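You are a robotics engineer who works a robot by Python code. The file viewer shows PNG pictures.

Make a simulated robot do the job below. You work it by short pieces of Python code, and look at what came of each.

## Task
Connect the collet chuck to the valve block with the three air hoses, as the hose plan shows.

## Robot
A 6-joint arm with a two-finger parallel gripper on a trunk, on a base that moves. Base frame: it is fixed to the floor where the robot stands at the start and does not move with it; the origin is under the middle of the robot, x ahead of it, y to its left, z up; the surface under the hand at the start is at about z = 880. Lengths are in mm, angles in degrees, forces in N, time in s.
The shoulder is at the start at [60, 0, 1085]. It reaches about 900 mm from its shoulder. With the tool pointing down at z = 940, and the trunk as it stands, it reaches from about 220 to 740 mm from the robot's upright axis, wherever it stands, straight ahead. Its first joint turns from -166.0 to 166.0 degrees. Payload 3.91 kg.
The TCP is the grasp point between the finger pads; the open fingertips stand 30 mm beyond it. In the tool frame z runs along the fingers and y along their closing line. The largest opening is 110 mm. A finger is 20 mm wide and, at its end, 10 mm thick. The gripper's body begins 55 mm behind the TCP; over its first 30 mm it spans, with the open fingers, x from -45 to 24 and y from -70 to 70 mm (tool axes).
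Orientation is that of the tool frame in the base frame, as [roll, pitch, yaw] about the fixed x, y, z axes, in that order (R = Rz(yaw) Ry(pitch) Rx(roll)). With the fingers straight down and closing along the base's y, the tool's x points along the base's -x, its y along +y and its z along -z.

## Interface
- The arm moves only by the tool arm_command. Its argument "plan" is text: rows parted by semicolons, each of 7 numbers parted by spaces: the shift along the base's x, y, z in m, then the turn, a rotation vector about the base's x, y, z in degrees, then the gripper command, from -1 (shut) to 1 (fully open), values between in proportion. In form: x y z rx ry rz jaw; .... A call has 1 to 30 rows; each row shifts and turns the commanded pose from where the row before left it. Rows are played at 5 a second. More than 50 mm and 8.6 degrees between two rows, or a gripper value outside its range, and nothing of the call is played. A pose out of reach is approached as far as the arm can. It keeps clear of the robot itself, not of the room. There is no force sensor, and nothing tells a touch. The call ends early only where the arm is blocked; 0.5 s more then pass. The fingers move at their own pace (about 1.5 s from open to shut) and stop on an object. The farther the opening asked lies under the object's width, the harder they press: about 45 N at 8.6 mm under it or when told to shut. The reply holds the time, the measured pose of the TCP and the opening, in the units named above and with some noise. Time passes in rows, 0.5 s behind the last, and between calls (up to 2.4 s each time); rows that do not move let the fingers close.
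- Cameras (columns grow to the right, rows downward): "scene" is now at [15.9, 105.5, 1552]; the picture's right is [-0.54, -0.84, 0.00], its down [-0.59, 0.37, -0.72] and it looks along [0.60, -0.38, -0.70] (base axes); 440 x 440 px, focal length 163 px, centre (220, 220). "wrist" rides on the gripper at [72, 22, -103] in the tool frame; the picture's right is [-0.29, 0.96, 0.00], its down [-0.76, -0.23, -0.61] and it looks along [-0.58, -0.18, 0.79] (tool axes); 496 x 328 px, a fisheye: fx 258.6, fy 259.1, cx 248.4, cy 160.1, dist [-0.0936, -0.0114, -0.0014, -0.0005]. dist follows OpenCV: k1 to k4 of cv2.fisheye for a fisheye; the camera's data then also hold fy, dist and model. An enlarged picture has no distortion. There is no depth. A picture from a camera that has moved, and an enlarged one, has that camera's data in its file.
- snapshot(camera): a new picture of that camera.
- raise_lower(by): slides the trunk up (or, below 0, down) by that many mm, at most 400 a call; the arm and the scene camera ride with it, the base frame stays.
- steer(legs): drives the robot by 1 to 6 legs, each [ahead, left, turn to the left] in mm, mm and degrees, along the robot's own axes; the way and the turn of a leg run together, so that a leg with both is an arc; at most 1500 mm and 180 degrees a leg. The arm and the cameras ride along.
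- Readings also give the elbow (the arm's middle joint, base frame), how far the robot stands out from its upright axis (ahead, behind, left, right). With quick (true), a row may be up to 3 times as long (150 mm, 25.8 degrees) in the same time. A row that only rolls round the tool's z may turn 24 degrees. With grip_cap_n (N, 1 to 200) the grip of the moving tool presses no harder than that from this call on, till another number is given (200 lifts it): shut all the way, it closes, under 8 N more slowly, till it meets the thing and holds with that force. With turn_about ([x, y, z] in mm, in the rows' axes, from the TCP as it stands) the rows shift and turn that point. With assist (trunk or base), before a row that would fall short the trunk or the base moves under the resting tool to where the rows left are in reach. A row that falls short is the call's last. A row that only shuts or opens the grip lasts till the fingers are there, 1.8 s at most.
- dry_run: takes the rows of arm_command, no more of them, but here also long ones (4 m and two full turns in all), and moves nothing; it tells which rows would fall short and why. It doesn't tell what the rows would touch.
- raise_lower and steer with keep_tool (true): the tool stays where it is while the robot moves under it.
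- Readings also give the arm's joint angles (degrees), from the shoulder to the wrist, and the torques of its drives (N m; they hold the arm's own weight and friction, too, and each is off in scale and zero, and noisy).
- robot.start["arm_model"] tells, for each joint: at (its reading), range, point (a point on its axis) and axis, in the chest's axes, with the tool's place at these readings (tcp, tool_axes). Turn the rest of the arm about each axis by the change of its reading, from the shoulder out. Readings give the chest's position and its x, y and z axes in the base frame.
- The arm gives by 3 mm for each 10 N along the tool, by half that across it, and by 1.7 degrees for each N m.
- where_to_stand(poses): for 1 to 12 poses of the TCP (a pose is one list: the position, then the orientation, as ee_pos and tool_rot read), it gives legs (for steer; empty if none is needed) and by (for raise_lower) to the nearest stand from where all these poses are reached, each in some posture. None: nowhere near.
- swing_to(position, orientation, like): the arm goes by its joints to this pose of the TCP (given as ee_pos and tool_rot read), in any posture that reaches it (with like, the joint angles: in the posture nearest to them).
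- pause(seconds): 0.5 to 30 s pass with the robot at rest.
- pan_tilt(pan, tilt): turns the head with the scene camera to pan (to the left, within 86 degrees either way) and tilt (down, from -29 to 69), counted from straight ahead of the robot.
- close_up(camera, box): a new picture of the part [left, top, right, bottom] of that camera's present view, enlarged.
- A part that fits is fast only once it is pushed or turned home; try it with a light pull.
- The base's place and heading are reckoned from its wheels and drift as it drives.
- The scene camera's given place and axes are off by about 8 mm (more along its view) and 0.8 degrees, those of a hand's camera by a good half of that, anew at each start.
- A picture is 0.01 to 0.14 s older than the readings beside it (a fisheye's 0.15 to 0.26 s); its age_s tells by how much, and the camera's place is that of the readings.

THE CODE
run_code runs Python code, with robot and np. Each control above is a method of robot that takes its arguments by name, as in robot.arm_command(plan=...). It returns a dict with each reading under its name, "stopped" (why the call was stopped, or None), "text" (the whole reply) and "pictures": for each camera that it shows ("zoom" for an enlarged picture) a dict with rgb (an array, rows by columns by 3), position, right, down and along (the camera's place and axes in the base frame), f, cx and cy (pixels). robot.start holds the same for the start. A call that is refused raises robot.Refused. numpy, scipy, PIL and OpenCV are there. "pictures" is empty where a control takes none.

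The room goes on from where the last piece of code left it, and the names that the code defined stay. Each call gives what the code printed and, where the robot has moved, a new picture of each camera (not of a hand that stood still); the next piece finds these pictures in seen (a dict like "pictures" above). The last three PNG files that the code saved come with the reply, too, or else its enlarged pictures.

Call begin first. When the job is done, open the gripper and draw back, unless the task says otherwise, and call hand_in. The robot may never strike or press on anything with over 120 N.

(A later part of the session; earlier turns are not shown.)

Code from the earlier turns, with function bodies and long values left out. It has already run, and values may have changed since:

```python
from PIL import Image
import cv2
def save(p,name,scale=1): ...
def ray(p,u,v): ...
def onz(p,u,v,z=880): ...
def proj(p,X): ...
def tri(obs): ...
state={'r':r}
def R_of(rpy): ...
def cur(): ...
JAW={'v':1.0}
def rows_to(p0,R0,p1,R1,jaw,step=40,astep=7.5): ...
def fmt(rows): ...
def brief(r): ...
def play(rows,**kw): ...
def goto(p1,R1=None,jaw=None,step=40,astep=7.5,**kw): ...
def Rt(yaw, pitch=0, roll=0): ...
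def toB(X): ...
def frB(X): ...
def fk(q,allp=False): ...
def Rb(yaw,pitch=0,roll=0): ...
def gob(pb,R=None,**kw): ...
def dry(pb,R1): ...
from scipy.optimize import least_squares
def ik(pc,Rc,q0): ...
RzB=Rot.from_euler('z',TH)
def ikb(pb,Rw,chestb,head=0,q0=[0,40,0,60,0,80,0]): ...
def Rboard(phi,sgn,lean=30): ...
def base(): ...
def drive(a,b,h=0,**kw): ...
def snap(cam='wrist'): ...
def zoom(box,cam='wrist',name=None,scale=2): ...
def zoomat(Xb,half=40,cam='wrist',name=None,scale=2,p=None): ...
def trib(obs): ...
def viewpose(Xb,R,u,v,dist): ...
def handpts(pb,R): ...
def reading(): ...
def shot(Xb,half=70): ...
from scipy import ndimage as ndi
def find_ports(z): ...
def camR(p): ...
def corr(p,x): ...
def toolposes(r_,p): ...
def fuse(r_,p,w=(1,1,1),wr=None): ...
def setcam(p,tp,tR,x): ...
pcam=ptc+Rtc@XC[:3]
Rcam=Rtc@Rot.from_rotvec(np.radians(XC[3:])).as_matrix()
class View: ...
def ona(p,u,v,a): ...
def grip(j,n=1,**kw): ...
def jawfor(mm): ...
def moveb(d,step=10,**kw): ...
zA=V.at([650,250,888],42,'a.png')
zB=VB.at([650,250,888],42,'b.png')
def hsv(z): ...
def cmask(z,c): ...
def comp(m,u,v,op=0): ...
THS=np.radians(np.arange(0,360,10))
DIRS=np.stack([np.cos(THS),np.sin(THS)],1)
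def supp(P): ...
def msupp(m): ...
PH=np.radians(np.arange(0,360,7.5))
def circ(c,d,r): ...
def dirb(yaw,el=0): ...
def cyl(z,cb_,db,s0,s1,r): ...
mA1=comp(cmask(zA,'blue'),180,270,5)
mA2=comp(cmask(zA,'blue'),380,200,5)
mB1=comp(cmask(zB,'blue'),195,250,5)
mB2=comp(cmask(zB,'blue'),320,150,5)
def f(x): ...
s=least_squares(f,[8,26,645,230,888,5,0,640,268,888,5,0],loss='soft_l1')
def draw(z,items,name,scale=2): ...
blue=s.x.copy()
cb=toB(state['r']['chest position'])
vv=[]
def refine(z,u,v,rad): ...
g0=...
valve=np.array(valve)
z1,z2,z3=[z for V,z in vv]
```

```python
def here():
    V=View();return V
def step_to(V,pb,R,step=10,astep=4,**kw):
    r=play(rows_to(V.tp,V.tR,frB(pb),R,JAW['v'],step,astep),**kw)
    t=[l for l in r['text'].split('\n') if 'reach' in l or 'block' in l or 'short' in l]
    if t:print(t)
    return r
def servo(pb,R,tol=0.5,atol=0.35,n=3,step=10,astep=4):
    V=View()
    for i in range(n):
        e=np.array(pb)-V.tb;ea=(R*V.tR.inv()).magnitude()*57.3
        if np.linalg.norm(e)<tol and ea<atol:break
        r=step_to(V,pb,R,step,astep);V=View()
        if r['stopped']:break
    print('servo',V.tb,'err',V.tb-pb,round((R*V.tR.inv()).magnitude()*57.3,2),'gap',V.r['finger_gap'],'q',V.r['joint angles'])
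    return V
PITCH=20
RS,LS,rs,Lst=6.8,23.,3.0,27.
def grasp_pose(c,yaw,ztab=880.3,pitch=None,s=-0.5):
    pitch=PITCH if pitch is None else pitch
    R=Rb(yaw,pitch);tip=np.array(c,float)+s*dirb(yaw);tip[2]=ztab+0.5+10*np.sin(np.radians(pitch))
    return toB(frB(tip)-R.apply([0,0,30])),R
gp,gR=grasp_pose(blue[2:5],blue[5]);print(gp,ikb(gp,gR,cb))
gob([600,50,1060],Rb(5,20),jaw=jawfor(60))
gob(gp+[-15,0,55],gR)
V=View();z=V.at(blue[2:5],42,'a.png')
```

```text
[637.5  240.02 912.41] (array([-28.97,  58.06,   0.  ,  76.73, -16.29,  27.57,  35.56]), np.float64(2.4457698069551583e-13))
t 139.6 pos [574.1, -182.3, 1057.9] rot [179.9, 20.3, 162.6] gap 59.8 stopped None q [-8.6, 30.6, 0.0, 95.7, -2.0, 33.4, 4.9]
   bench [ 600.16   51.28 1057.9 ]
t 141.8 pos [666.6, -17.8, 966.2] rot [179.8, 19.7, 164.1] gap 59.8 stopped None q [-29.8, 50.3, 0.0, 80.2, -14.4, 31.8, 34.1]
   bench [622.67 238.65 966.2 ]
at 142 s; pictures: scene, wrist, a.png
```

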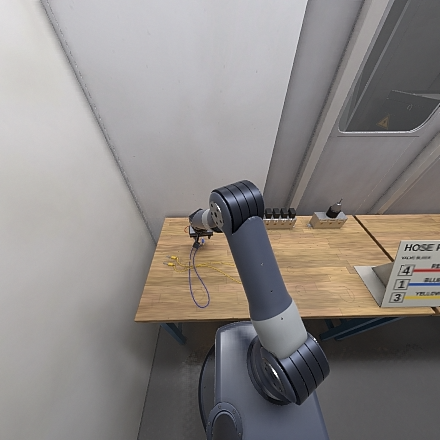

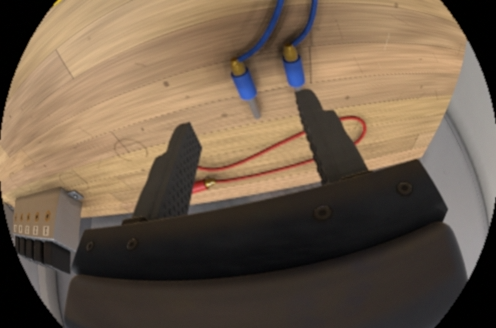

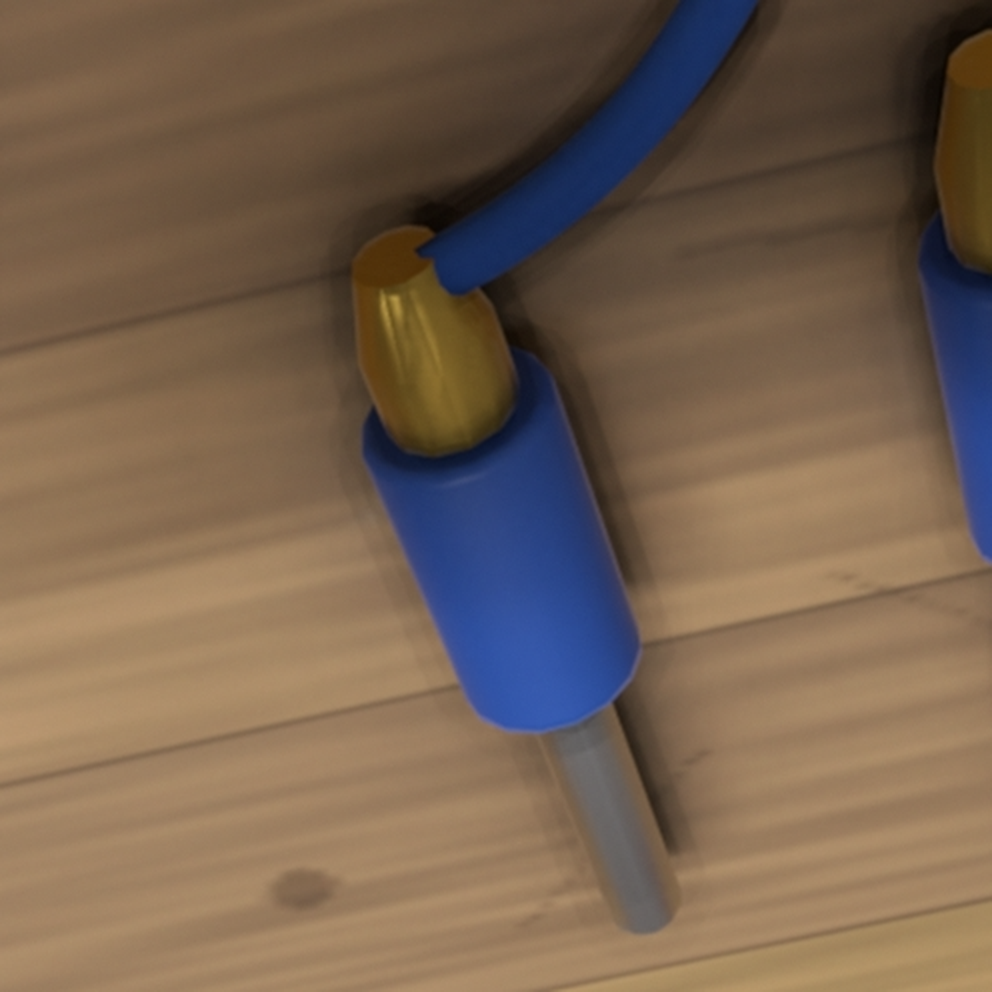

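```python
zC=z;mC=comp(cmask(zC,'blue'),250,280,5)
def rear_ok(z,c,d,lim=48):
    a,b=proj(z,[frB(c),frB(c+10*d)]);e=(a-b)/np.linalg.norm(a-b)
    return DIRS@e<np.cos(np.radians(lim))
def endsupp(z,c,d,L,r,uv):
    a,b=proj(z,[frB(c),frB(c+10*d)]);e=(b-a)/np.linalg.norm(b-a);n=np.array([-e[1],e[0]])
    P=proj(z,circ(frB(c+L*d),frB(d),r))
    return [(P@e).max()-np.dot(uv,e),P.mean(0)@n-np.dot(uv,n)]
def f(x):
    R_,L_,Lt,Ln=x[:4];c=x[4:7];d=dirb(x[7],x[8]);o=[];sh=x[9:].reshape(3,3)
    for (z,m,nut,tip),t in zip([(zA,mA1,(288,331),(478,818)),(zB,mB1,(222,408),None),(zC,mC,(394,257),(650,932))],sh):
        cc=c+t;ok=rear_ok(z,np.array([648,241,886.]),dirb(6.7))
        o.append(((supp(cyl(z,cc,d,-L_/2,L_/2,R_))-msupp(m))*ok)*0.5)
        o.append(proj(z,frB(cc-Ln*d))[0]-np.array(nut)/2)
        if tip: o.append(endsupp(z,cc,d,Lt,2.6,np.array(tip)/2))
    o.append(sh.ravel()*2)
    return np.concatenate(o)
s=least_squares(f,np.r_[6.8,23,38,24,648,241,886,6.7,0,np.zeros(9)]);print(s.x,np.sqrt(np.mean(s.fun**2)))
RS,LS,LT,LN=s.x[:4]
def plugdraw(z,c,d):
    return [(cyl(z,c,d,-LS/2,LS/2,RS),(0,255,0)),(cyl(z,c,d,LS/2,LT,2.9),(255,0,0)),(proj(z,circ(frB(c-LN*d),frB(d),3)),(0,255,255))]
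draw(zC,plugdraw(zC,s.x[4:7]+s.x[15:18],dirb(s.x[7],s.x[8])),'a.png')
pb1=s.x.copy()
```

```text
[  6.66  23.33  40.04  24.53 647.66 241.34 886.38   6.34   0.07   0.    -0.06  -0.04  -0.35   0.06  -0.54   0.34   0.     0.57] 0.3530093106125593
at 142 s; pictures: a.png
```

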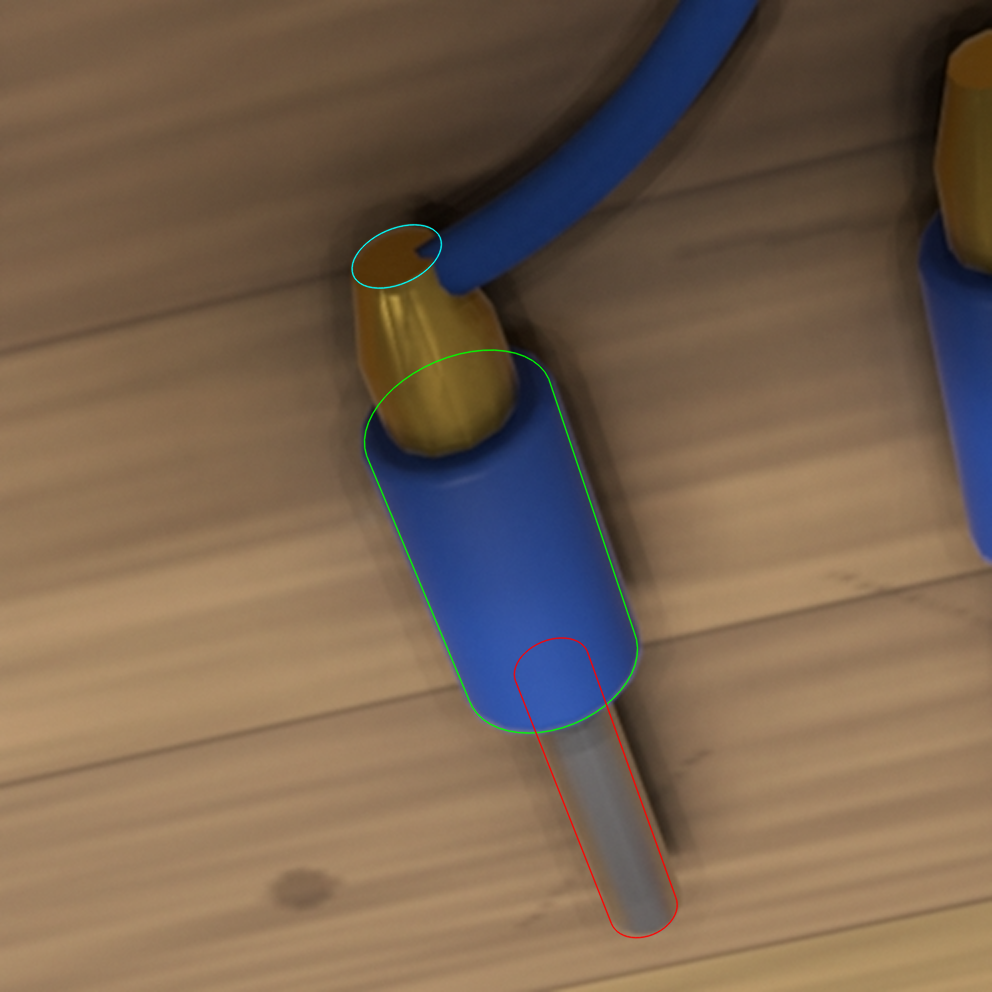

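```python
gp,gR=grasp_pose(pb1[4:7],pb1[7],ztab=880.0)
grip(jawfor(30))
V=servo(gp+[0,0,14],gR)
V=servo(gp,gR,step=4)
z=V.at(pb1[4:7],42);draw(z,plugdraw(z,pb1[4:7],dirb(pb1[7])),'a.png');print(V.r['joint torques'])
zoom([175,215,225,265],'scene','b.png')
```

```text
t 143.1 pos [666.2, -18.1, 966.2] rot [179.9, 19.7, 164.1] gap 30.1 stopped None q [-29.7, 50.3, 0.0, 80.3, -14.4, 31.9, 34.1]
servo [637.2  240.35 925.86] err [ 0.23  0.2  -0.25] 0.29 gap 30.1 q [-29.2, 56.5, 0.0, 76.8, -16.3, 29.0, 36.1]
servo [637.6  239.12 912.44] err [ 0.64 -1.03  0.33] 0.17 gap 30.1 q [-29.0, 58.1, 0.0, 76.6, -16.5, 27.7, 35.9]
[-0.16, -20.99, -0.02, -5.07, -0.12, -0.3, 0.0]
at 151 s; pictures: scene, wrist, a.png, b.png
```

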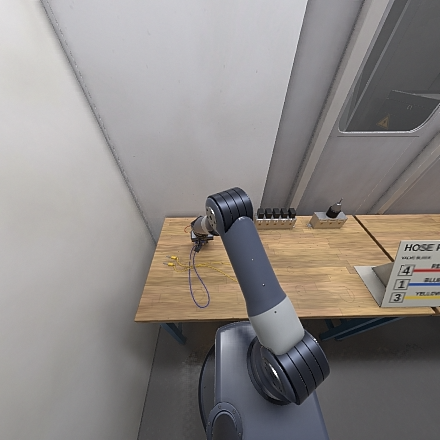

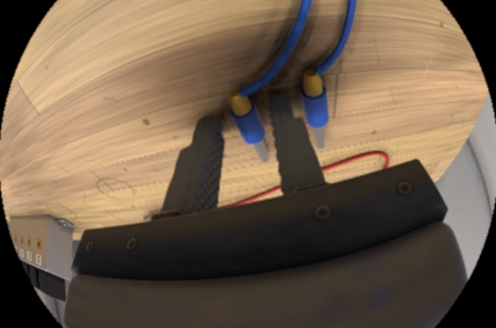

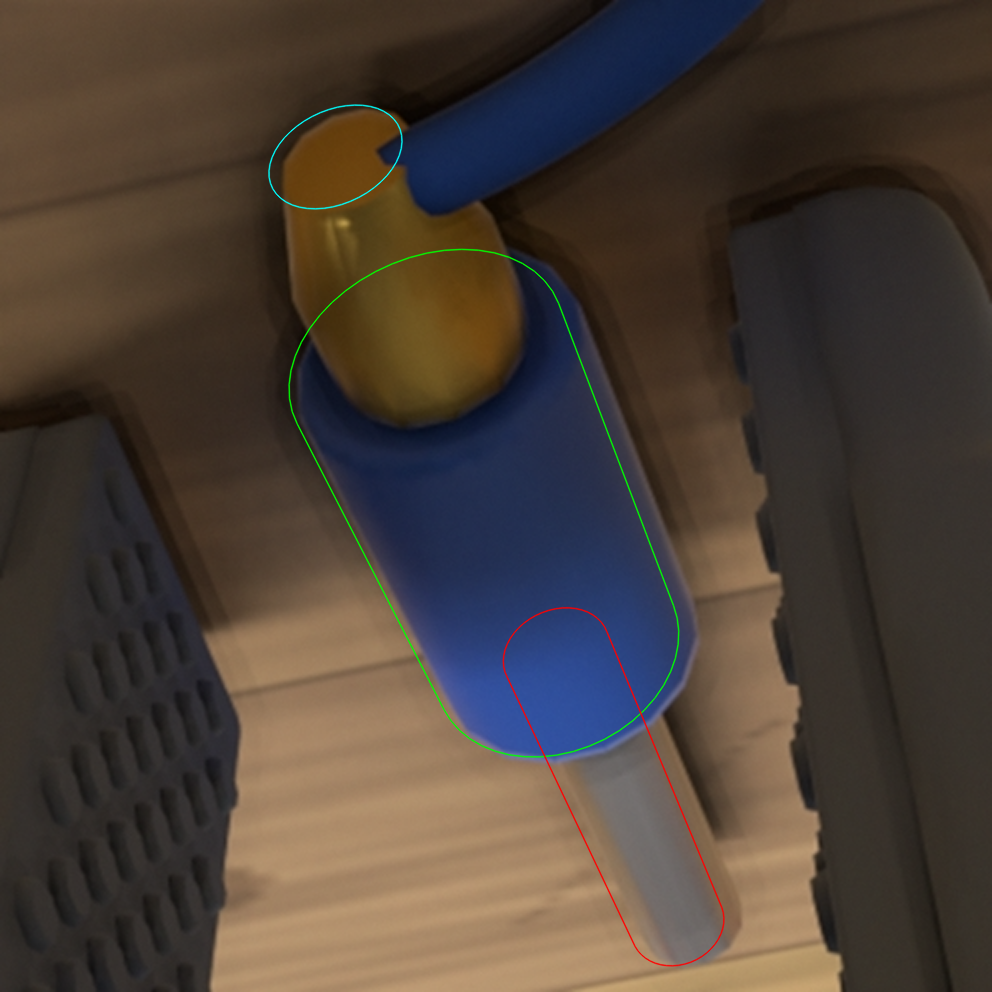

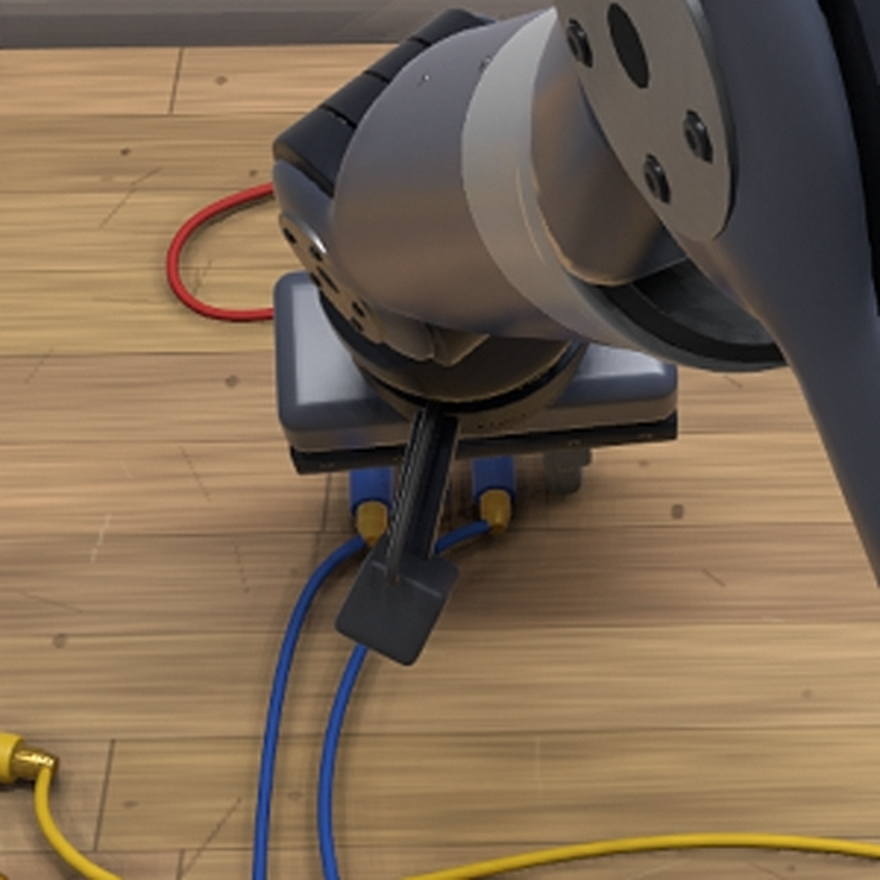

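```python
Vg=V;zg=z
def tocam_tool(z):
    q=dict(z);q['position']=pcam.copy();q['right'],q['down'],q['along']=Rcam.T;return q
def cylT(zt,c,d,s0,s1,r): return proj(zt,np.r_[circ(c+s0*d,d,r),circ(c+s1*d,d,r)])
print('plug in tool',Vg.tR.inv().apply(frB(pb1[4:7])-Vg.tp))
moveb([-0.5,1.3,-0.3])
r=grip(-1,2)
V=View();HB=[206,80,290,164];zh0=V.zoom(HB,'a.png');print(V.tb,V.r['joint torques'])
r=moveb([0,0,40],step=8)
V=View();zh1=V.zoom(HB,'b.png')
```

```text
plug in tool [-0.73  1.12 28.  ]
t 151.2 pos [681.4, -21.2, 911.9] rot [-180.0, 19.9, 164.0] gap 30.1 stopped None q [-29.2, 58.1, 0.0, 76.7, -16.7, 27.6, 36.3]
   bench [637.64 241.17 911.9 ] tq [-0.22, -20.44, 0.01, -4.58, -0.06, -0.15, 0.01]
t 152.2 pos [681.9, -21.3, 911.8] rot [-179.9, 19.9, 164.0] gap 12.7 stopped None q [-29.1, 58.2, 0.0, 76.5, -16.6, 27.8, 36.2]
[636.84 240.2  911.41] [-0.09, -21.0, 0.22, -5.0, -0.17, -0.3, 0.03]
t 154.2 pos [681.5, -21.5, 951.3] rot [-179.9, 19.9, 164.0] gap 12.7 stopped None q [-29.2, 53.5, 0.0, 77.1, -14.7, 31.8, 34.0]
   bench [637.85 240.94 951.3 ] tq [0.11, -21.1, 0.03, -5.36, -0.12, -0.23, 0.04]
at 155 s; pictures: scene, wrist, a.png, b.png
```

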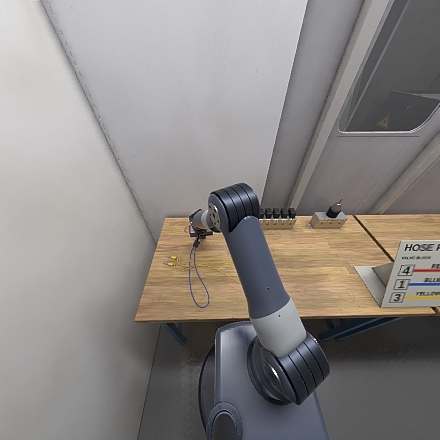

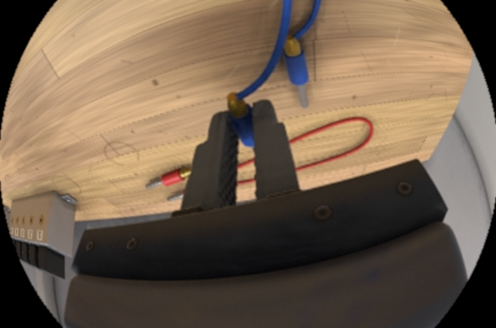

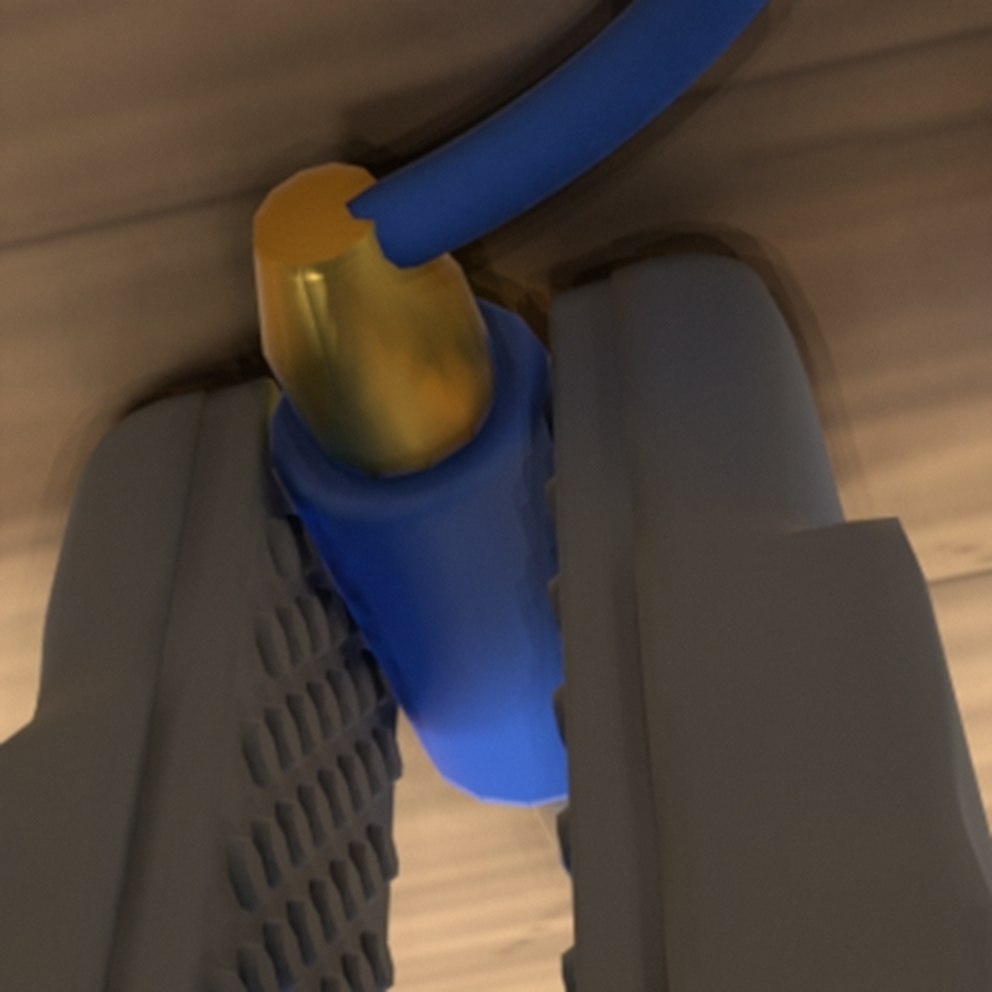

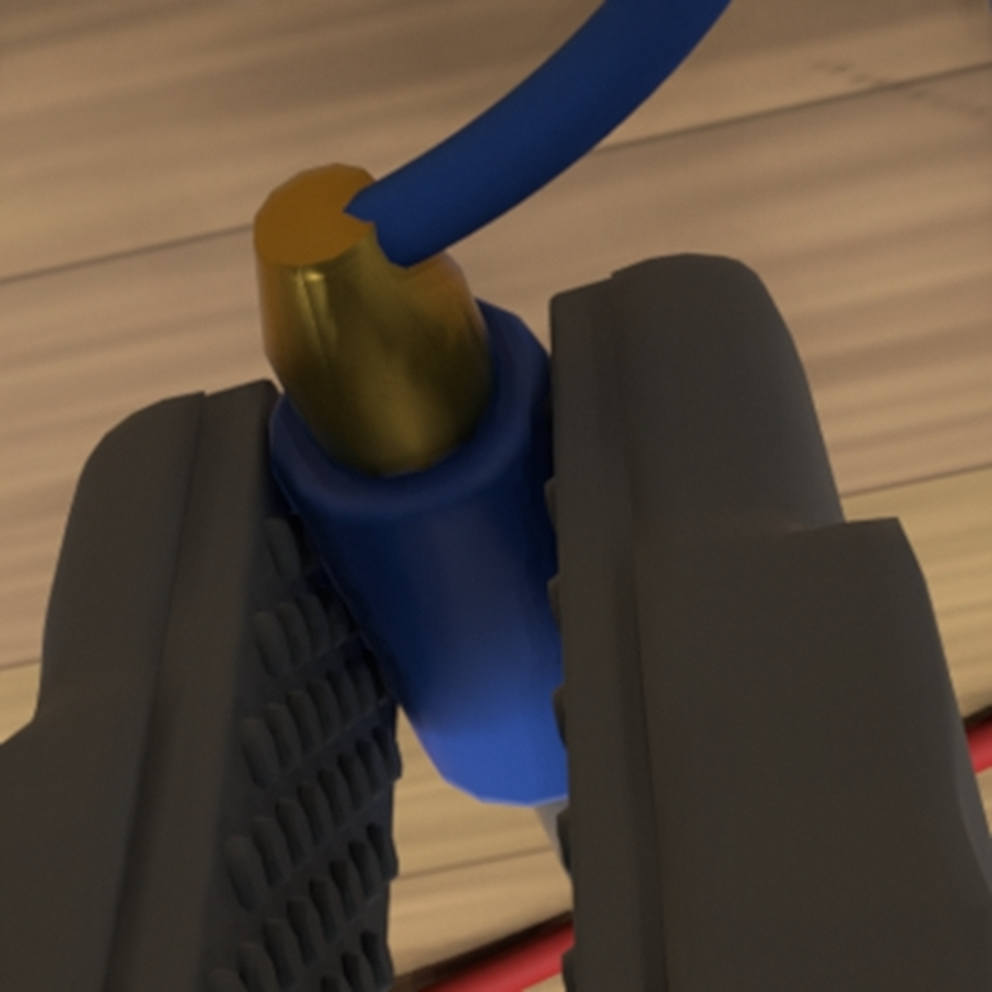

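```python
def dT(pitch,yaw=0):
    p,y=np.radians([pitch,yaw]);return np.array([-np.cos(p)*np.cos(y),np.sin(y),np.sin(p)*np.cos(y)])
def fit_hand(z,col,nut,tip=None,closed=True,name=None,prior=(0,0,27,20,0),m=None):
    zt=tocam_tool(z);c0=np.array(prior[:3],float);d0=dT(*prior[3:])
    u,v=proj(zt,c0)[0]
    if m is None: m=comp(cmask(z,col),u,v,5)
    ms=msupp(m);a,b=proj(zt,[c0,c0+10*d0]);e=(b-a)/np.linalg.norm(b-a);n=np.array([-e[1],e[0]])
    ang=np.degrees(np.arctan2(DIRS@n,DIRS@e))   # 0 = tip way, +90 = picture left
    ok=(np.abs(ang)<135)
    if closed: ok=((ang>0)&(ang<130))|((ang<-115)&(ang>-140))
    def f(x):
        c=x[:3];d=dT(x[3],x[4]);o=[(supp(cylT(zt,c,d,-LS/2,LS/2,RS))-ms)*ok*0.5,proj(zt,c-LN*d)[0]-np.array(nut)/2]
        if tip is not None:
            P=proj(zt,circ(c+LT*d,d,2.6));o.append([(P@e).max()-np.dot(tip,e)/2,P.mean(0)@n-np.dot(tip,n)/2])
        if closed:o.append([x[1]*1.0,x[4]*1.0])
        o.append([(x[3]-prior[3])*0.05])
        return np.concatenate(o)
    s=least_squares(f,prior,loss='soft_l1');x=s.x;c=x[:3];d=dT(x[3],x[4])
    print('in hand',x,'tip',c+LT*d,'rms',np.sqrt(np.mean(s.fun**2)).round(2),'sd',np.sqrt(np.diag(np.linalg.inv(s.jac.T@s.jac))).round(2))
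    if name: draw(z,[(cylT(zt,c,d,-LS/2,LS/2,RS),(0,255,0)),(cylT(zt,c,d,LS/2,LT,2.9),(255,0,0)),(proj(zt,circ(c-LN*d,d,2.9)),(0,255,255))],name)
    return x
x0=fit_hand(zg,'blue',(346,160),(703,962),closed=False,name='a.png')
x1=fit_hand(zh1,'blue',(317,213),name='b.png')
```

```text
in hand [-0.62  1.8  27.15 19.99 -0.06] tip [-38.25   1.75  40.84] rms 0.48 sd [0.42 0.14 0.75 0.39 0.18]
in hand [-1.75  0.13 26.51 20.13 -0.01] tip [-39.34   0.12  40.29] rms 0.1 sd [0.63 0.25 1.13 0.76 0.29]
at 155 s; pictures: a.png, b.png
```

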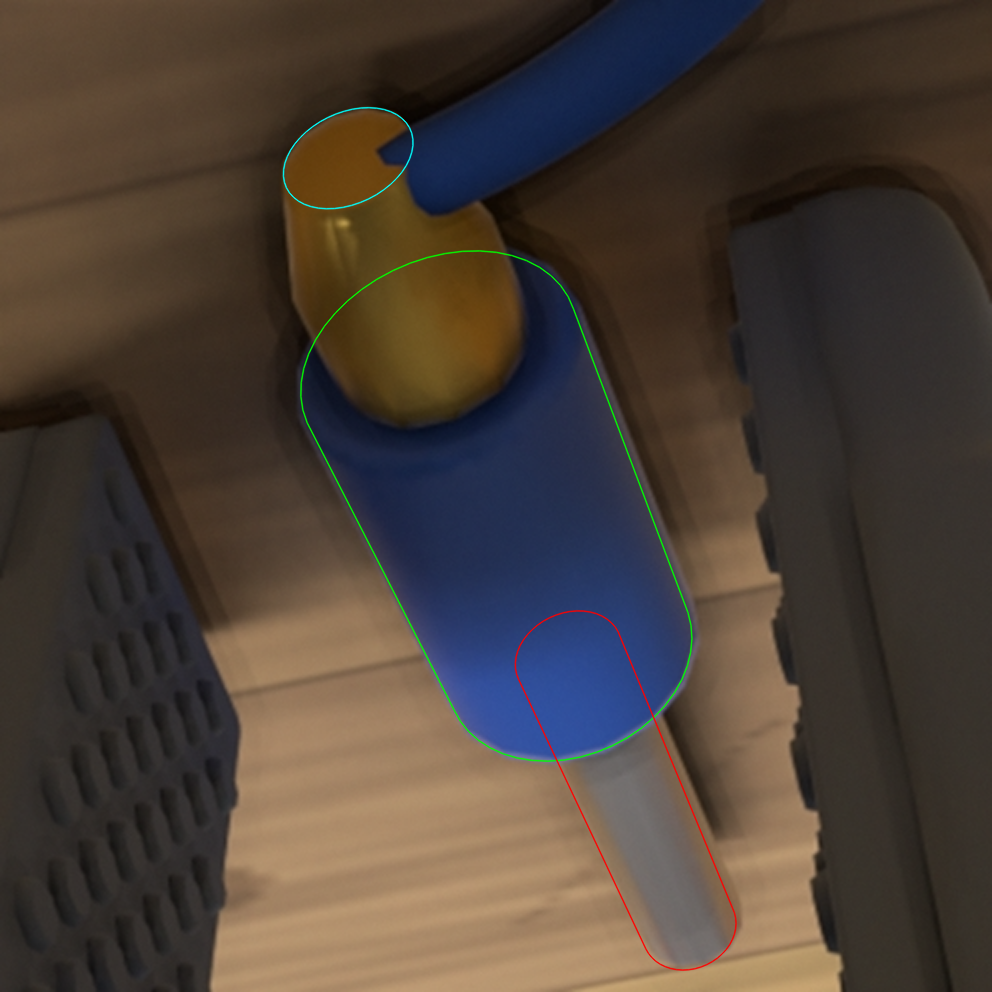

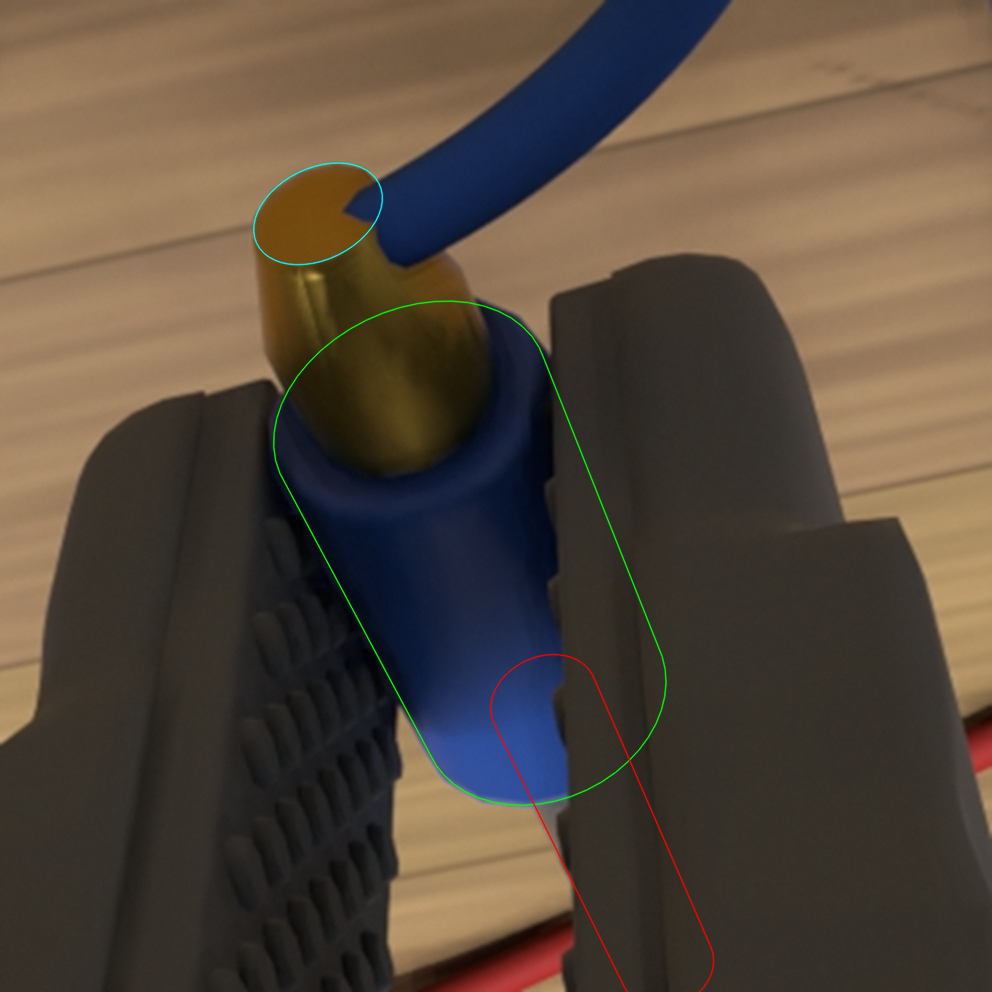

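```python
hand=np.array([-1.6,0.1,26.85,20.1,0])
def plug_pose(tipb,yaw,hand,el=0):
    R=Rb(yaw-hand[4]*0,hand[3]+el);tipT=hand[:3]+LT*dT(hand[3],hand[4])
    return toB(frB(tipb)-R.apply(tipT)),R
def tip_of(V,hand): return toB(V.tp+V.tR.apply(hand[:3]+LT*dT(hand[3],hand[4])))
vy=0.87
gob([630,225,1030],step=25)
pp,pR=plug_pose(valve[0]+[-14,12,0],vy,hand);print(pp)
gob([630,0,1020],pR,step=25)
gob(pp+[-25,0,15],pR,step=20)
V=servo(pp,pR,tol=1)
z=V.zoom([60,40,330,240],'a.png');z2=V.zoom([206,110,290,194],'b.png')
print(proj(z,[frB(x) for x in valve])*2,proj(z2,frB(valve[0]))*2)
```

```text
t 155.9 pos [670.2, -32.4, 1031.1] rot [-179.9, 19.9, 164.0] gap 12.7 stopped None q [-28.0, 43.9, 0.0, 78.4, -11.4, 39.7, 29.2]
   bench [ 631.58  226.54 1031.1 ]
[672.87 -77.22 955.19]
t 159.0 pos [582.2, -244.0, 1017.6] rot [179.9, 20.3, 158.0] gap 12.7 stopped None q [-1.7, 38.0, 0.0, 92.1, -0.6, 29.5, 1.6]
   bench [ 631.26   -2.63 1017.6 ]
t 160.5 pos [567.1, -319.7, 970.2] rot [179.8, 20.1, 158.7] gap 12.7 stopped None q [8.0, 45.8, 0.0, 88.8, 7.8, 25.7, -15.6]
   bench [646.28 -78.34 970.2 ]
servo [672.69 -77.87 955.  ] err [-0.18 -0.65 -0.2 ] 0.33 gap 12.7 q [7.3, 50.4, 0.0, 83.0, 5.8, 27.0, -13.1]
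[[767.75 631.44]
 [629.68 663.88]
 [502.27 693.96]
 [384.99 721.14]
 [275.11 747.55]] [[546.54 765.88]]
at 165 s; pictures: scene, wrist, a.png, b.png
```

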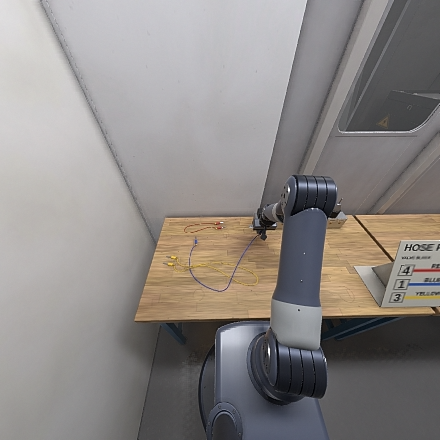

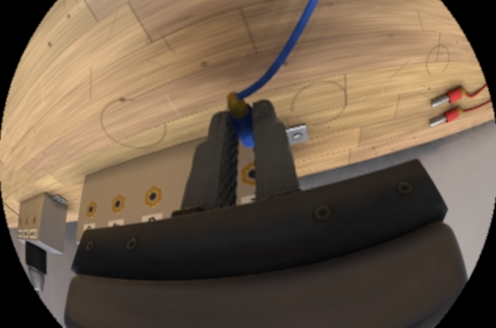

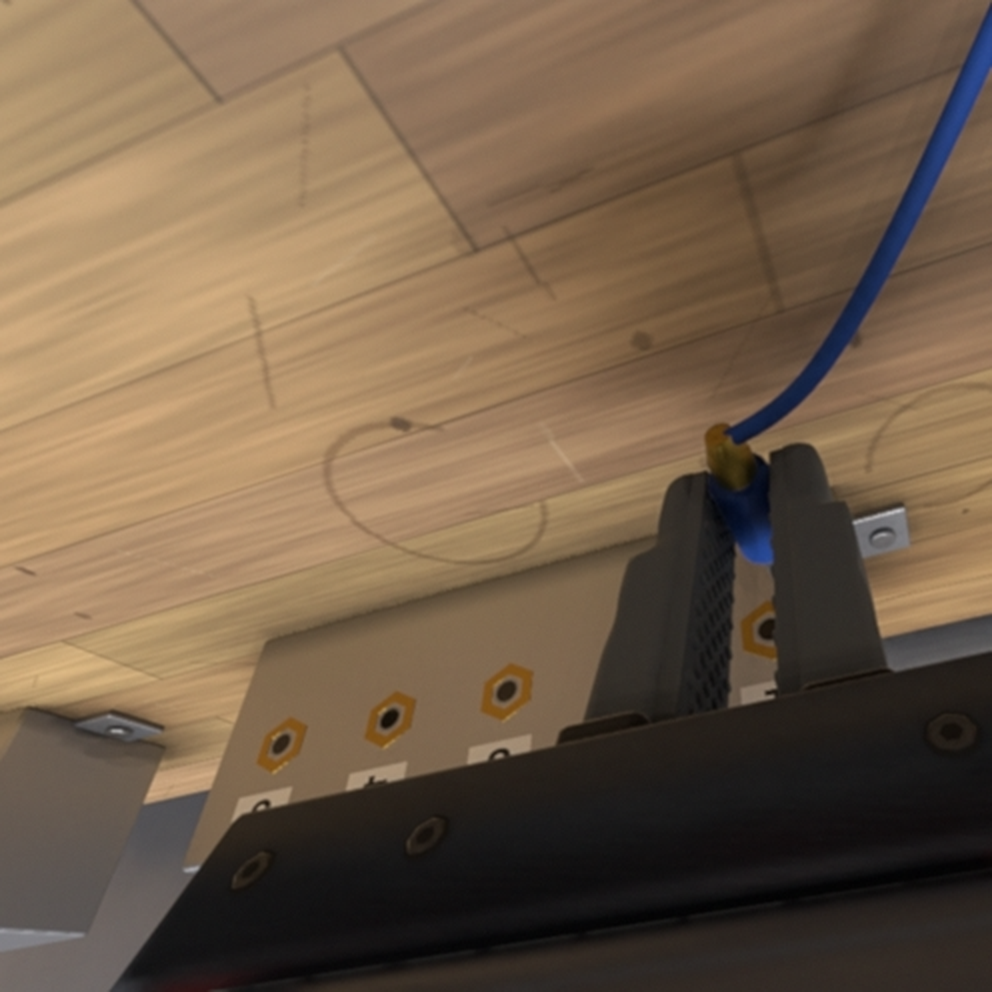

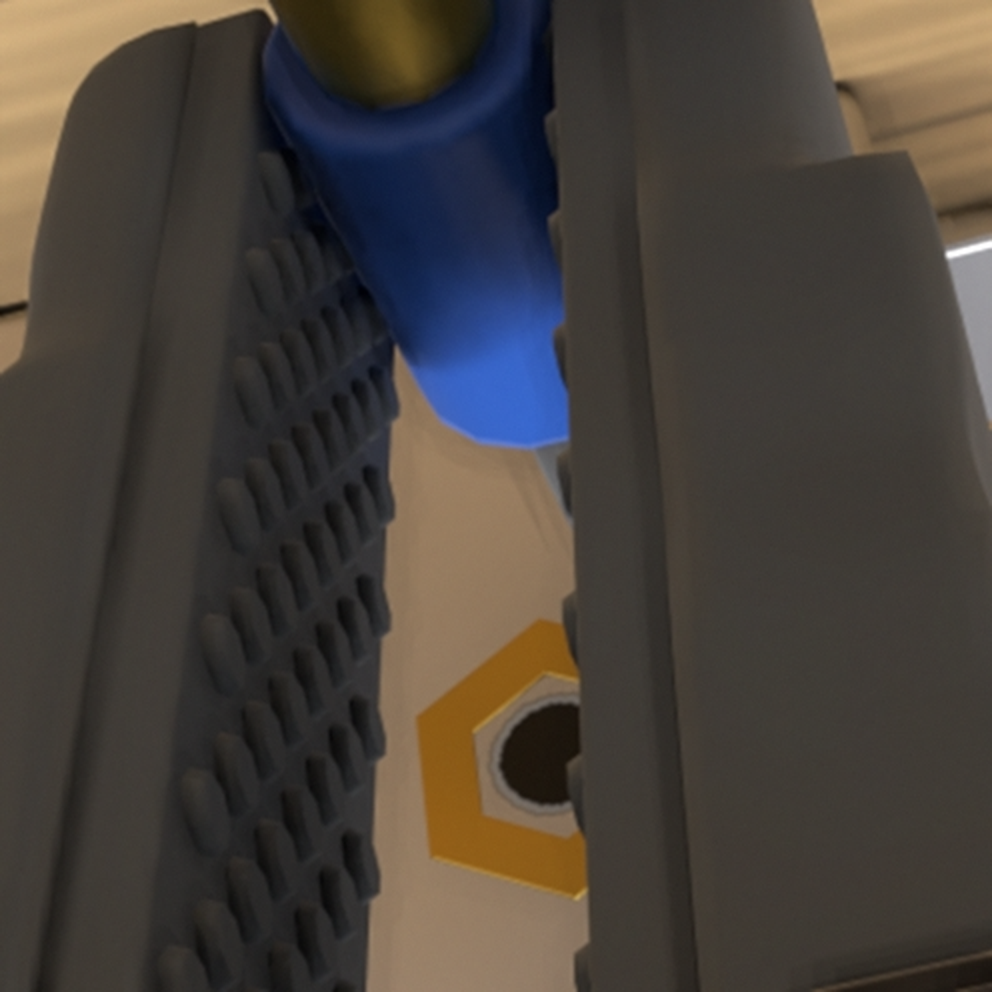

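```python
def measure_ports(V,P,idx,name=None):
    out=[];tiles=[]
    for k in idx:
        z=V.at(P[k],42);u,v=proj(z,frB(P[k]))[0]
        dist=np.linalg.norm(frB(P[k])-z['position']);loc=np.linalg.norm(proj(z,frB(P[k]+[0,0,3.3]))[0]-[u,v]),np.linalg.norm(proj(z,frB(P[k]+[0,3.3,0]))[0]-[u,v])
        rad=max(loc)*1.0
        uu,vv_=refine2(z,P[k]);out.append((k,z,uu,vv_))
        im=z['rgb'].copy();cv2.drawMarker(im,(int(uu),int(vv_)),(0,255,0),cv2.MARKER_CROSS,14,1);cv2.drawMarker(im,(int(u),int(v)),(255,0,0),cv2.MARKER_TILTED_CROSS,10,1)
        im=np.pad(im,((124,124),(124,124),(0,0)));i0,j0=int(np.clip(vv_,0,495)),int(np.clip(uu,0,495));tiles.append(im[i0:i0+248,j0:j0+248])
    if name: Image.fromarray(np.concatenate(tiles,1)).save(name)
    return out
def refine2(z,Pk):
    # rectify the face round the port, then find the dark disc
    g=np.arange(-9,9.01,0.1);B,Z=np.meshgrid(g,g)
    X=np.stack([np.full(B.size,Pk[0]),Pk[1]+B.ravel(),Pk[2]+Z.ravel()],1)@RzB.as_matrix().T
    uv=proj(z,X)-0.5;I=ndi.map_coordinates(z['rgb'][...,0].astype(float),[uv[:,1],uv[:,0]],order=1,mode='nearest').reshape(B.shape)
    r2=B**2+Z**2;k=np.where(r2<3.0**2,-1/np.sum(r2<9),0)+np.where((r2>3.9**2)&(r2<5.0**2),1/np.sum((r2>3.9**2)&(r2<25)),0)
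    sc=cv2.filter2D(I,-1,k[35:-35,35:-35],borderType=cv2.BORDER_REPLICATE);sc[r2>5.5**2]=-1e9
    iy,ix=np.unravel_index(np.argmax(sc),sc.shape);b,zz=g[ix],g[iy]
    for it in range(3):
        d2=(B-b)**2+(Z-zz)**2;lo=np.median(I[d2<4]);hi=np.median(I[(d2>3.9**2)&(d2<25)])
        w=np.clip((lo+0.6*(hi-lo)-I)/(0.3*(hi-lo)),0,1)*(d2<4.3**2);b=(w*B).sum()/w.sum();zz=(w*Z).sum()/w.sum()
    state['holeR']=np.sqrt(w.sum()*0.01/np.pi)
    return proj(z,frB(Pk+[0,b,zz]))[0]
def line_ports(c,yaw,tilt,sp,n):
    k=np.arange(n)-(n-1)/2;u=np.array([np.sin(np.radians(yaw)),-np.cos(np.radians(yaw)),np.radians(tilt)])
    return np.array(c)+k[:,None]*sp*u
def fit_block(ms,P,yaw,sp,wp=1.0):
    n=len(P);c0=P.mean(0);t0=np.degrees((P[-1,2]-P[0,2])/(sp*(n-1)))
    def f(x):
        Q=line_ports(x[:3],x[3],x[4],sp,n);o=[]
        for k,z,u,v in ms:
            d=toB(ray(z,u,v));o.append(np.cross(d,Q[k]-toB(z['position']))/0.07)
        return np.r_[np.concatenate(o),(x[:3]-c0)/1.0*wp,(x[3]-yaw)/0.2,(x[4]-t0)/0.15]
    s=least_squares(f,np.r_[c0,yaw,t0]);Q=line_ports(s.x[:3],s.x[3],s.x[4],sp,n)
    print('block shift',s.x[:3]-c0,'yaw',s.x[3].round(2),'tilt',s.x[4].round(2),'res',(np.abs(s.fun[:-5]).max()*0.07).round(2))
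    return Q
moveb([0,5,0])
V=View();ms=measure_ports(V,valve,[0,2,3,4],'a.png');print(state['holeR'])
for sp in (44.8,45.0):
    Q=fit_block(ms,valve,vy,sp);print(Q[0],Q[0]-tip_of(V,hand))
```

```text
t 165.5 pos [593.6, -323.2, 955.5] rot [-179.8, 19.9, 158.6] gap 12.7 stopped None q [6.6, 50.3, 0.0, 83.1, 5.3, 26.9, -12.1]
   bench [672.1  -71.44 955.5 ] tq [0.4, -19.51, 0.14, -5.19, 0.13, -0.3, -0.07]
3.541427281347493
block shift [ 0.66  0.43 -1.12] yaw 0.99 tilt 0.08 res 0.03
[738.15 -87.99 929.53] [ 14.89 -16.09  -0.87]
block shift [ 1.34 -0.1  -1.52] yaw 1.01 tilt 0.07 res 0.03
[738.79 -88.12 929.16] [ 15.52 -16.22  -1.24]
at 166 s; pictures: scene, wrist, a.png
```

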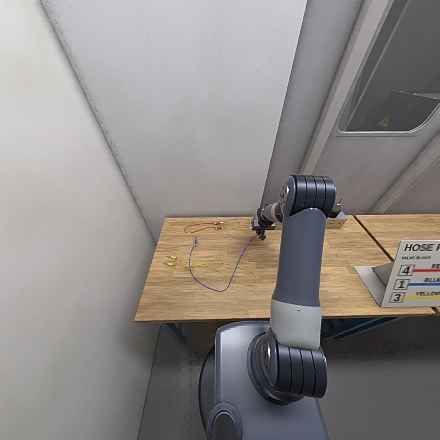

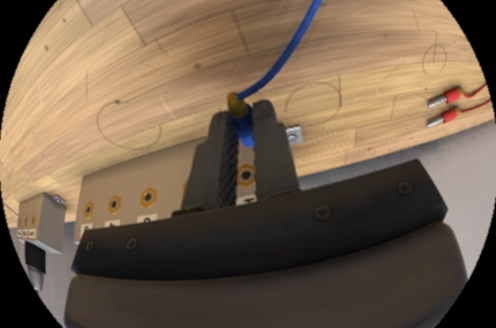

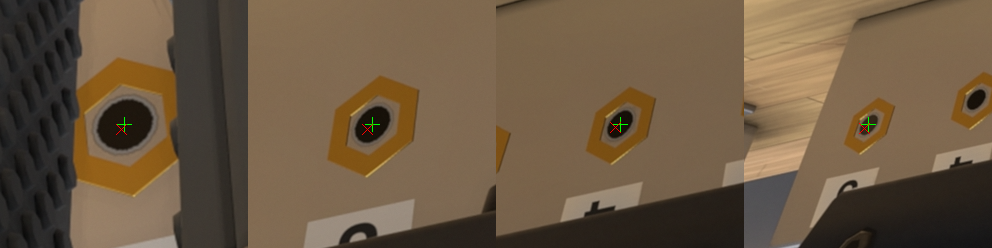

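```python
SPV=44.9
blk=dict(P=fit_block(ms,valve,vy,SPV),yaw=1.0,sp=SPV)
def offset(V,blk,k,idx,hand,name=None,quiet=False):
    ms=measure_ports(V,blk['P'],idx,name)
    import io,contextlib
    with contextlib.redirect_stdout(io.StringIO()) as so:
        Q=fit_block(ms,blk['P'],blk['yaw'],blk['sp'])
    d=dirb(blk['yaw']);n=np.array([-d[1],d[0],0]);e=tip_of(V,hand)-Q[k]
    ax=toB(V.tR.apply(dT(hand[3],hand[4])))
    o=np.array([e@d,e@n,e[2]])
    print('tip-port (in,left,up)',o,'axis yaw/el',np.round([np.degrees(np.arctan2(ax[1],ax[0]))-blk['yaw'],np.degrees(np.arcsin(ax[2]))],2),'tq',V.r['joint torques'],'gap',V.r['finger_gap'],'|',so.getvalue().strip()[11:])
    return o
def nudge(blk,o,step=3):
    d=dirb(blk['yaw']);n=np.array([-d[1],d[0],0]);dp=frB(o[0]*d+o[1]*n+np.array([0,0,o[2]]))
    m=int(max(1,np.ceil(np.linalg.norm(dp)/step)))
    r=play([list(dp/m/1000)+[0,0,0,JAW['v']]]*m)
    return r
def align(blk,k,idx,hand,tgt=(-4,0,0),tol=0.25,n=6):
    for i in range(n):
        V=View();o=offset(V,blk,k,idx,hand);e=np.array(tgt)-o
        if np.abs(e[1:]).max()<tol and abs(e[0])<1: break
        nudge(blk,e*(1 if np.abs(e).max()>2 else 0.8))
    return V,o
pp,pR=plug_pose(blk['P'][0]+[-8,0,0],blk['yaw'],hand)
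step_to(V,pp,pR,step=5)
V,o=align(blk,0,[2,3,4],hand)
V.zoom([206,100,290,184],'a.png')
```

```text
block shift [ 1.    0.17 -1.32] yaw 1.0 tilt 0.08 res 0.03
tip-port (in,left,up) [-8.07  0.68  0.38] axis yaw/el [0.02 0.24] tq [0.33, -20.09, 0.03, -5.26, 0.06, -0.37, -0.02] gap 12.7 |  [0.71 0.58 0.49] yaw 1.02 tilt 0.12 res 0.03
tip-port (in,left,up) [-3.44 -1.1  -0.57] axis yaw/el [0.01 0.19] tq [-0.11, -20.37, 0.0, -5.37, 0.05, -0.38, -0.01] gap 12.7 |  [0.23 0.35 0.1 ] yaw 1.06 tilt 0.12 res 0.02
tip-port (in,left,up) [-4.42  0.59  0.54] axis yaw/el [0.01 0.18] tq [0.12, -19.46, 0.17, -5.48, 0.07, -0.39, -0.01] gap 12.7 |  [ 0.16  0.37 -0.17] yaw 1.04 tilt 0.1 res 0.02
tip-port (in,left,up) [-4.43  0.57  0.42] axis yaw/el [0.05 0.17] tq [0.1, -19.72, 0.09, -5.34, 0.04, -0.41, -0.01] gap 12.7 |  [ 0.21  0.31 -0.07] yaw 1.08 tilt 0.13 res 0.02
tip-port (in,left,up) [-3.68 -0.18 -0.41] axis yaw/el [0.04 0.2 ] tq [0.08, -20.23, -0.03, -5.11, 0.03, -0.38, -0.01] gap 12.7 |  [0.09 0.28 0.39] yaw 1.02 tilt 0.13 res 0.02
tip-port (in,left,up) [-3.67 -0.16 -0.36] axis yaw/el [0.04 0.2 ] tq [0.09, -20.02, -0.02, -5.48, 0.06, -0.39, -0.01] gap 12.7 |  [0.07 0.29 0.38] yaw 1.02 tilt 0.13 res 0.02
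at 173 s; pictures: scene, wrist, a.png
```

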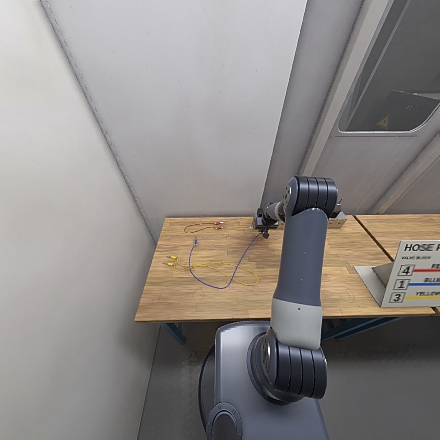

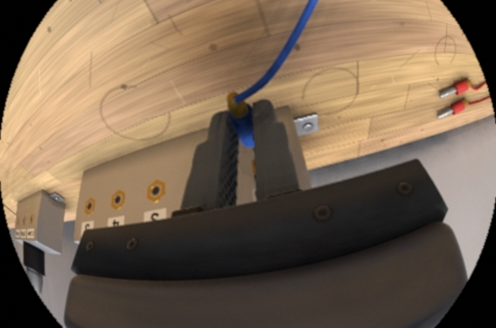

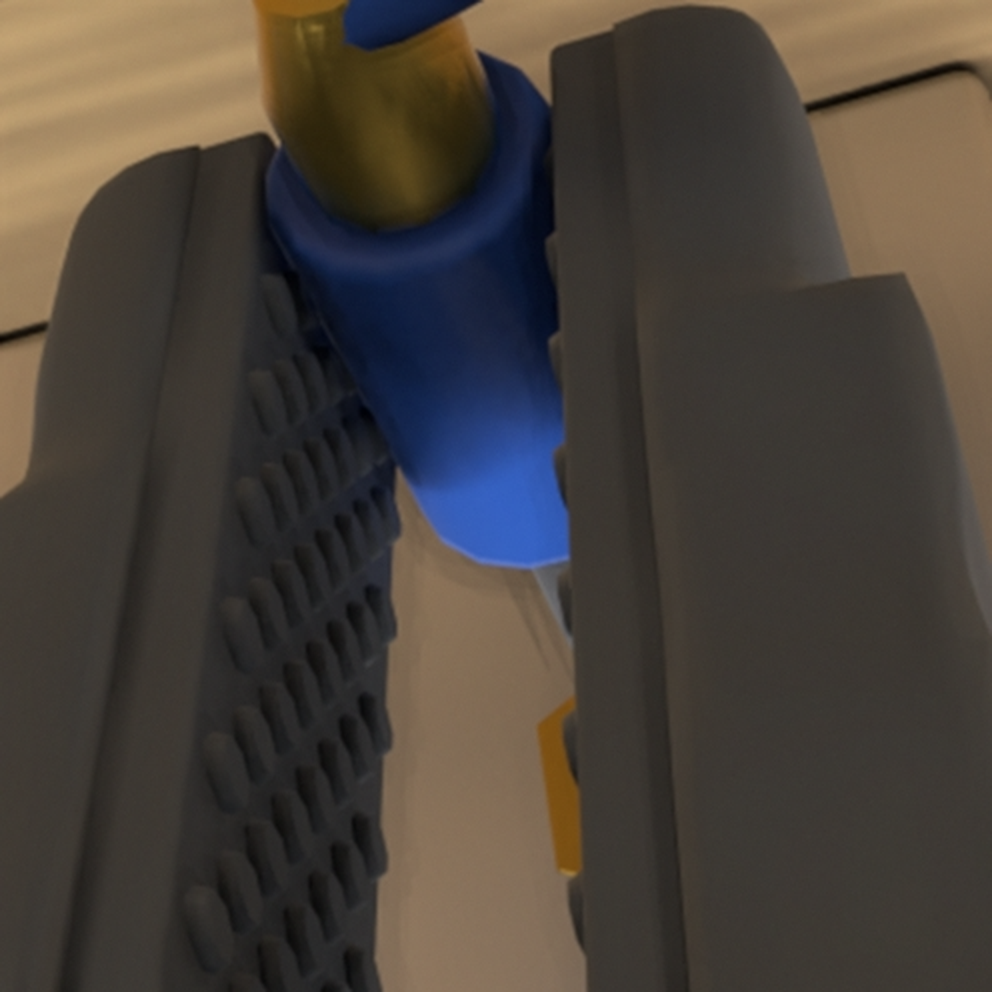

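```python
tq0=V.r['joint torques'][5]
for i in range(5):
    nudge(blk,[2,0,0]);V=View();o=offset(V,blk,0,[2,3,4],hand)
    if abs(V.r['joint torques'][5]-tq0)>1.2:break
V.zoom([206,100,290,184],'a.png')
```

```text
tip-port (in,left,up) [-1.72 -0.97  0.91] axis yaw/el [-0.03  0.25] tq [0.12, -20.17, -0.01, -5.16, 0.07, -0.39, -0.02] gap 12.7 |  [ 0.19 -0.07  0.3 ] yaw 1.01 tilt 0.07 res 0.0
tip-port (in,left,up) [ 0.27 -0.28  1.11] axis yaw/el [0.01 0.16] tq [0.08, -20.73, 0.0, -6.35, 0.12, -0.66, 0.0] gap 12.7 |  [0.31 0.06 0.68] yaw 1.03 tilt 0.15 res 0.03
tip-port (in,left,up) [ 1.33 -0.25  0.44] axis yaw/el [ 0.12 -0.11] tq [0.94, -21.38, 0.01, -7.12, 0.04, -1.13, 0.02] gap 12.7 |  [0.56 0.24 0.18] yaw 1.02 tilt 0.07 res 0.03
tip-port (in,left,up) [ 3.52 -0.21 -0.03] axis yaw/el [0.19 0.08] tq [1.4, -20.95, -0.04, -6.61, -0.09, -0.93, 0.07] gap 12.7 |  [0.51 0.11 0.52] yaw 1.03 tilt 0.1 res 0.01
tip-port (in,left,up) [ 5.88 -0.06  0.13] axis yaw/el [0.21 0.11] tq [1.46, -21.24, -0.03, -6.35, -0.04, -0.93, 0.03] gap 12.7 |  [-0.04  0.4   0.07] yaw 0.98 tilt 0.1 res 0.01
at 178 s; pictures: scene, wrist, a.png
```

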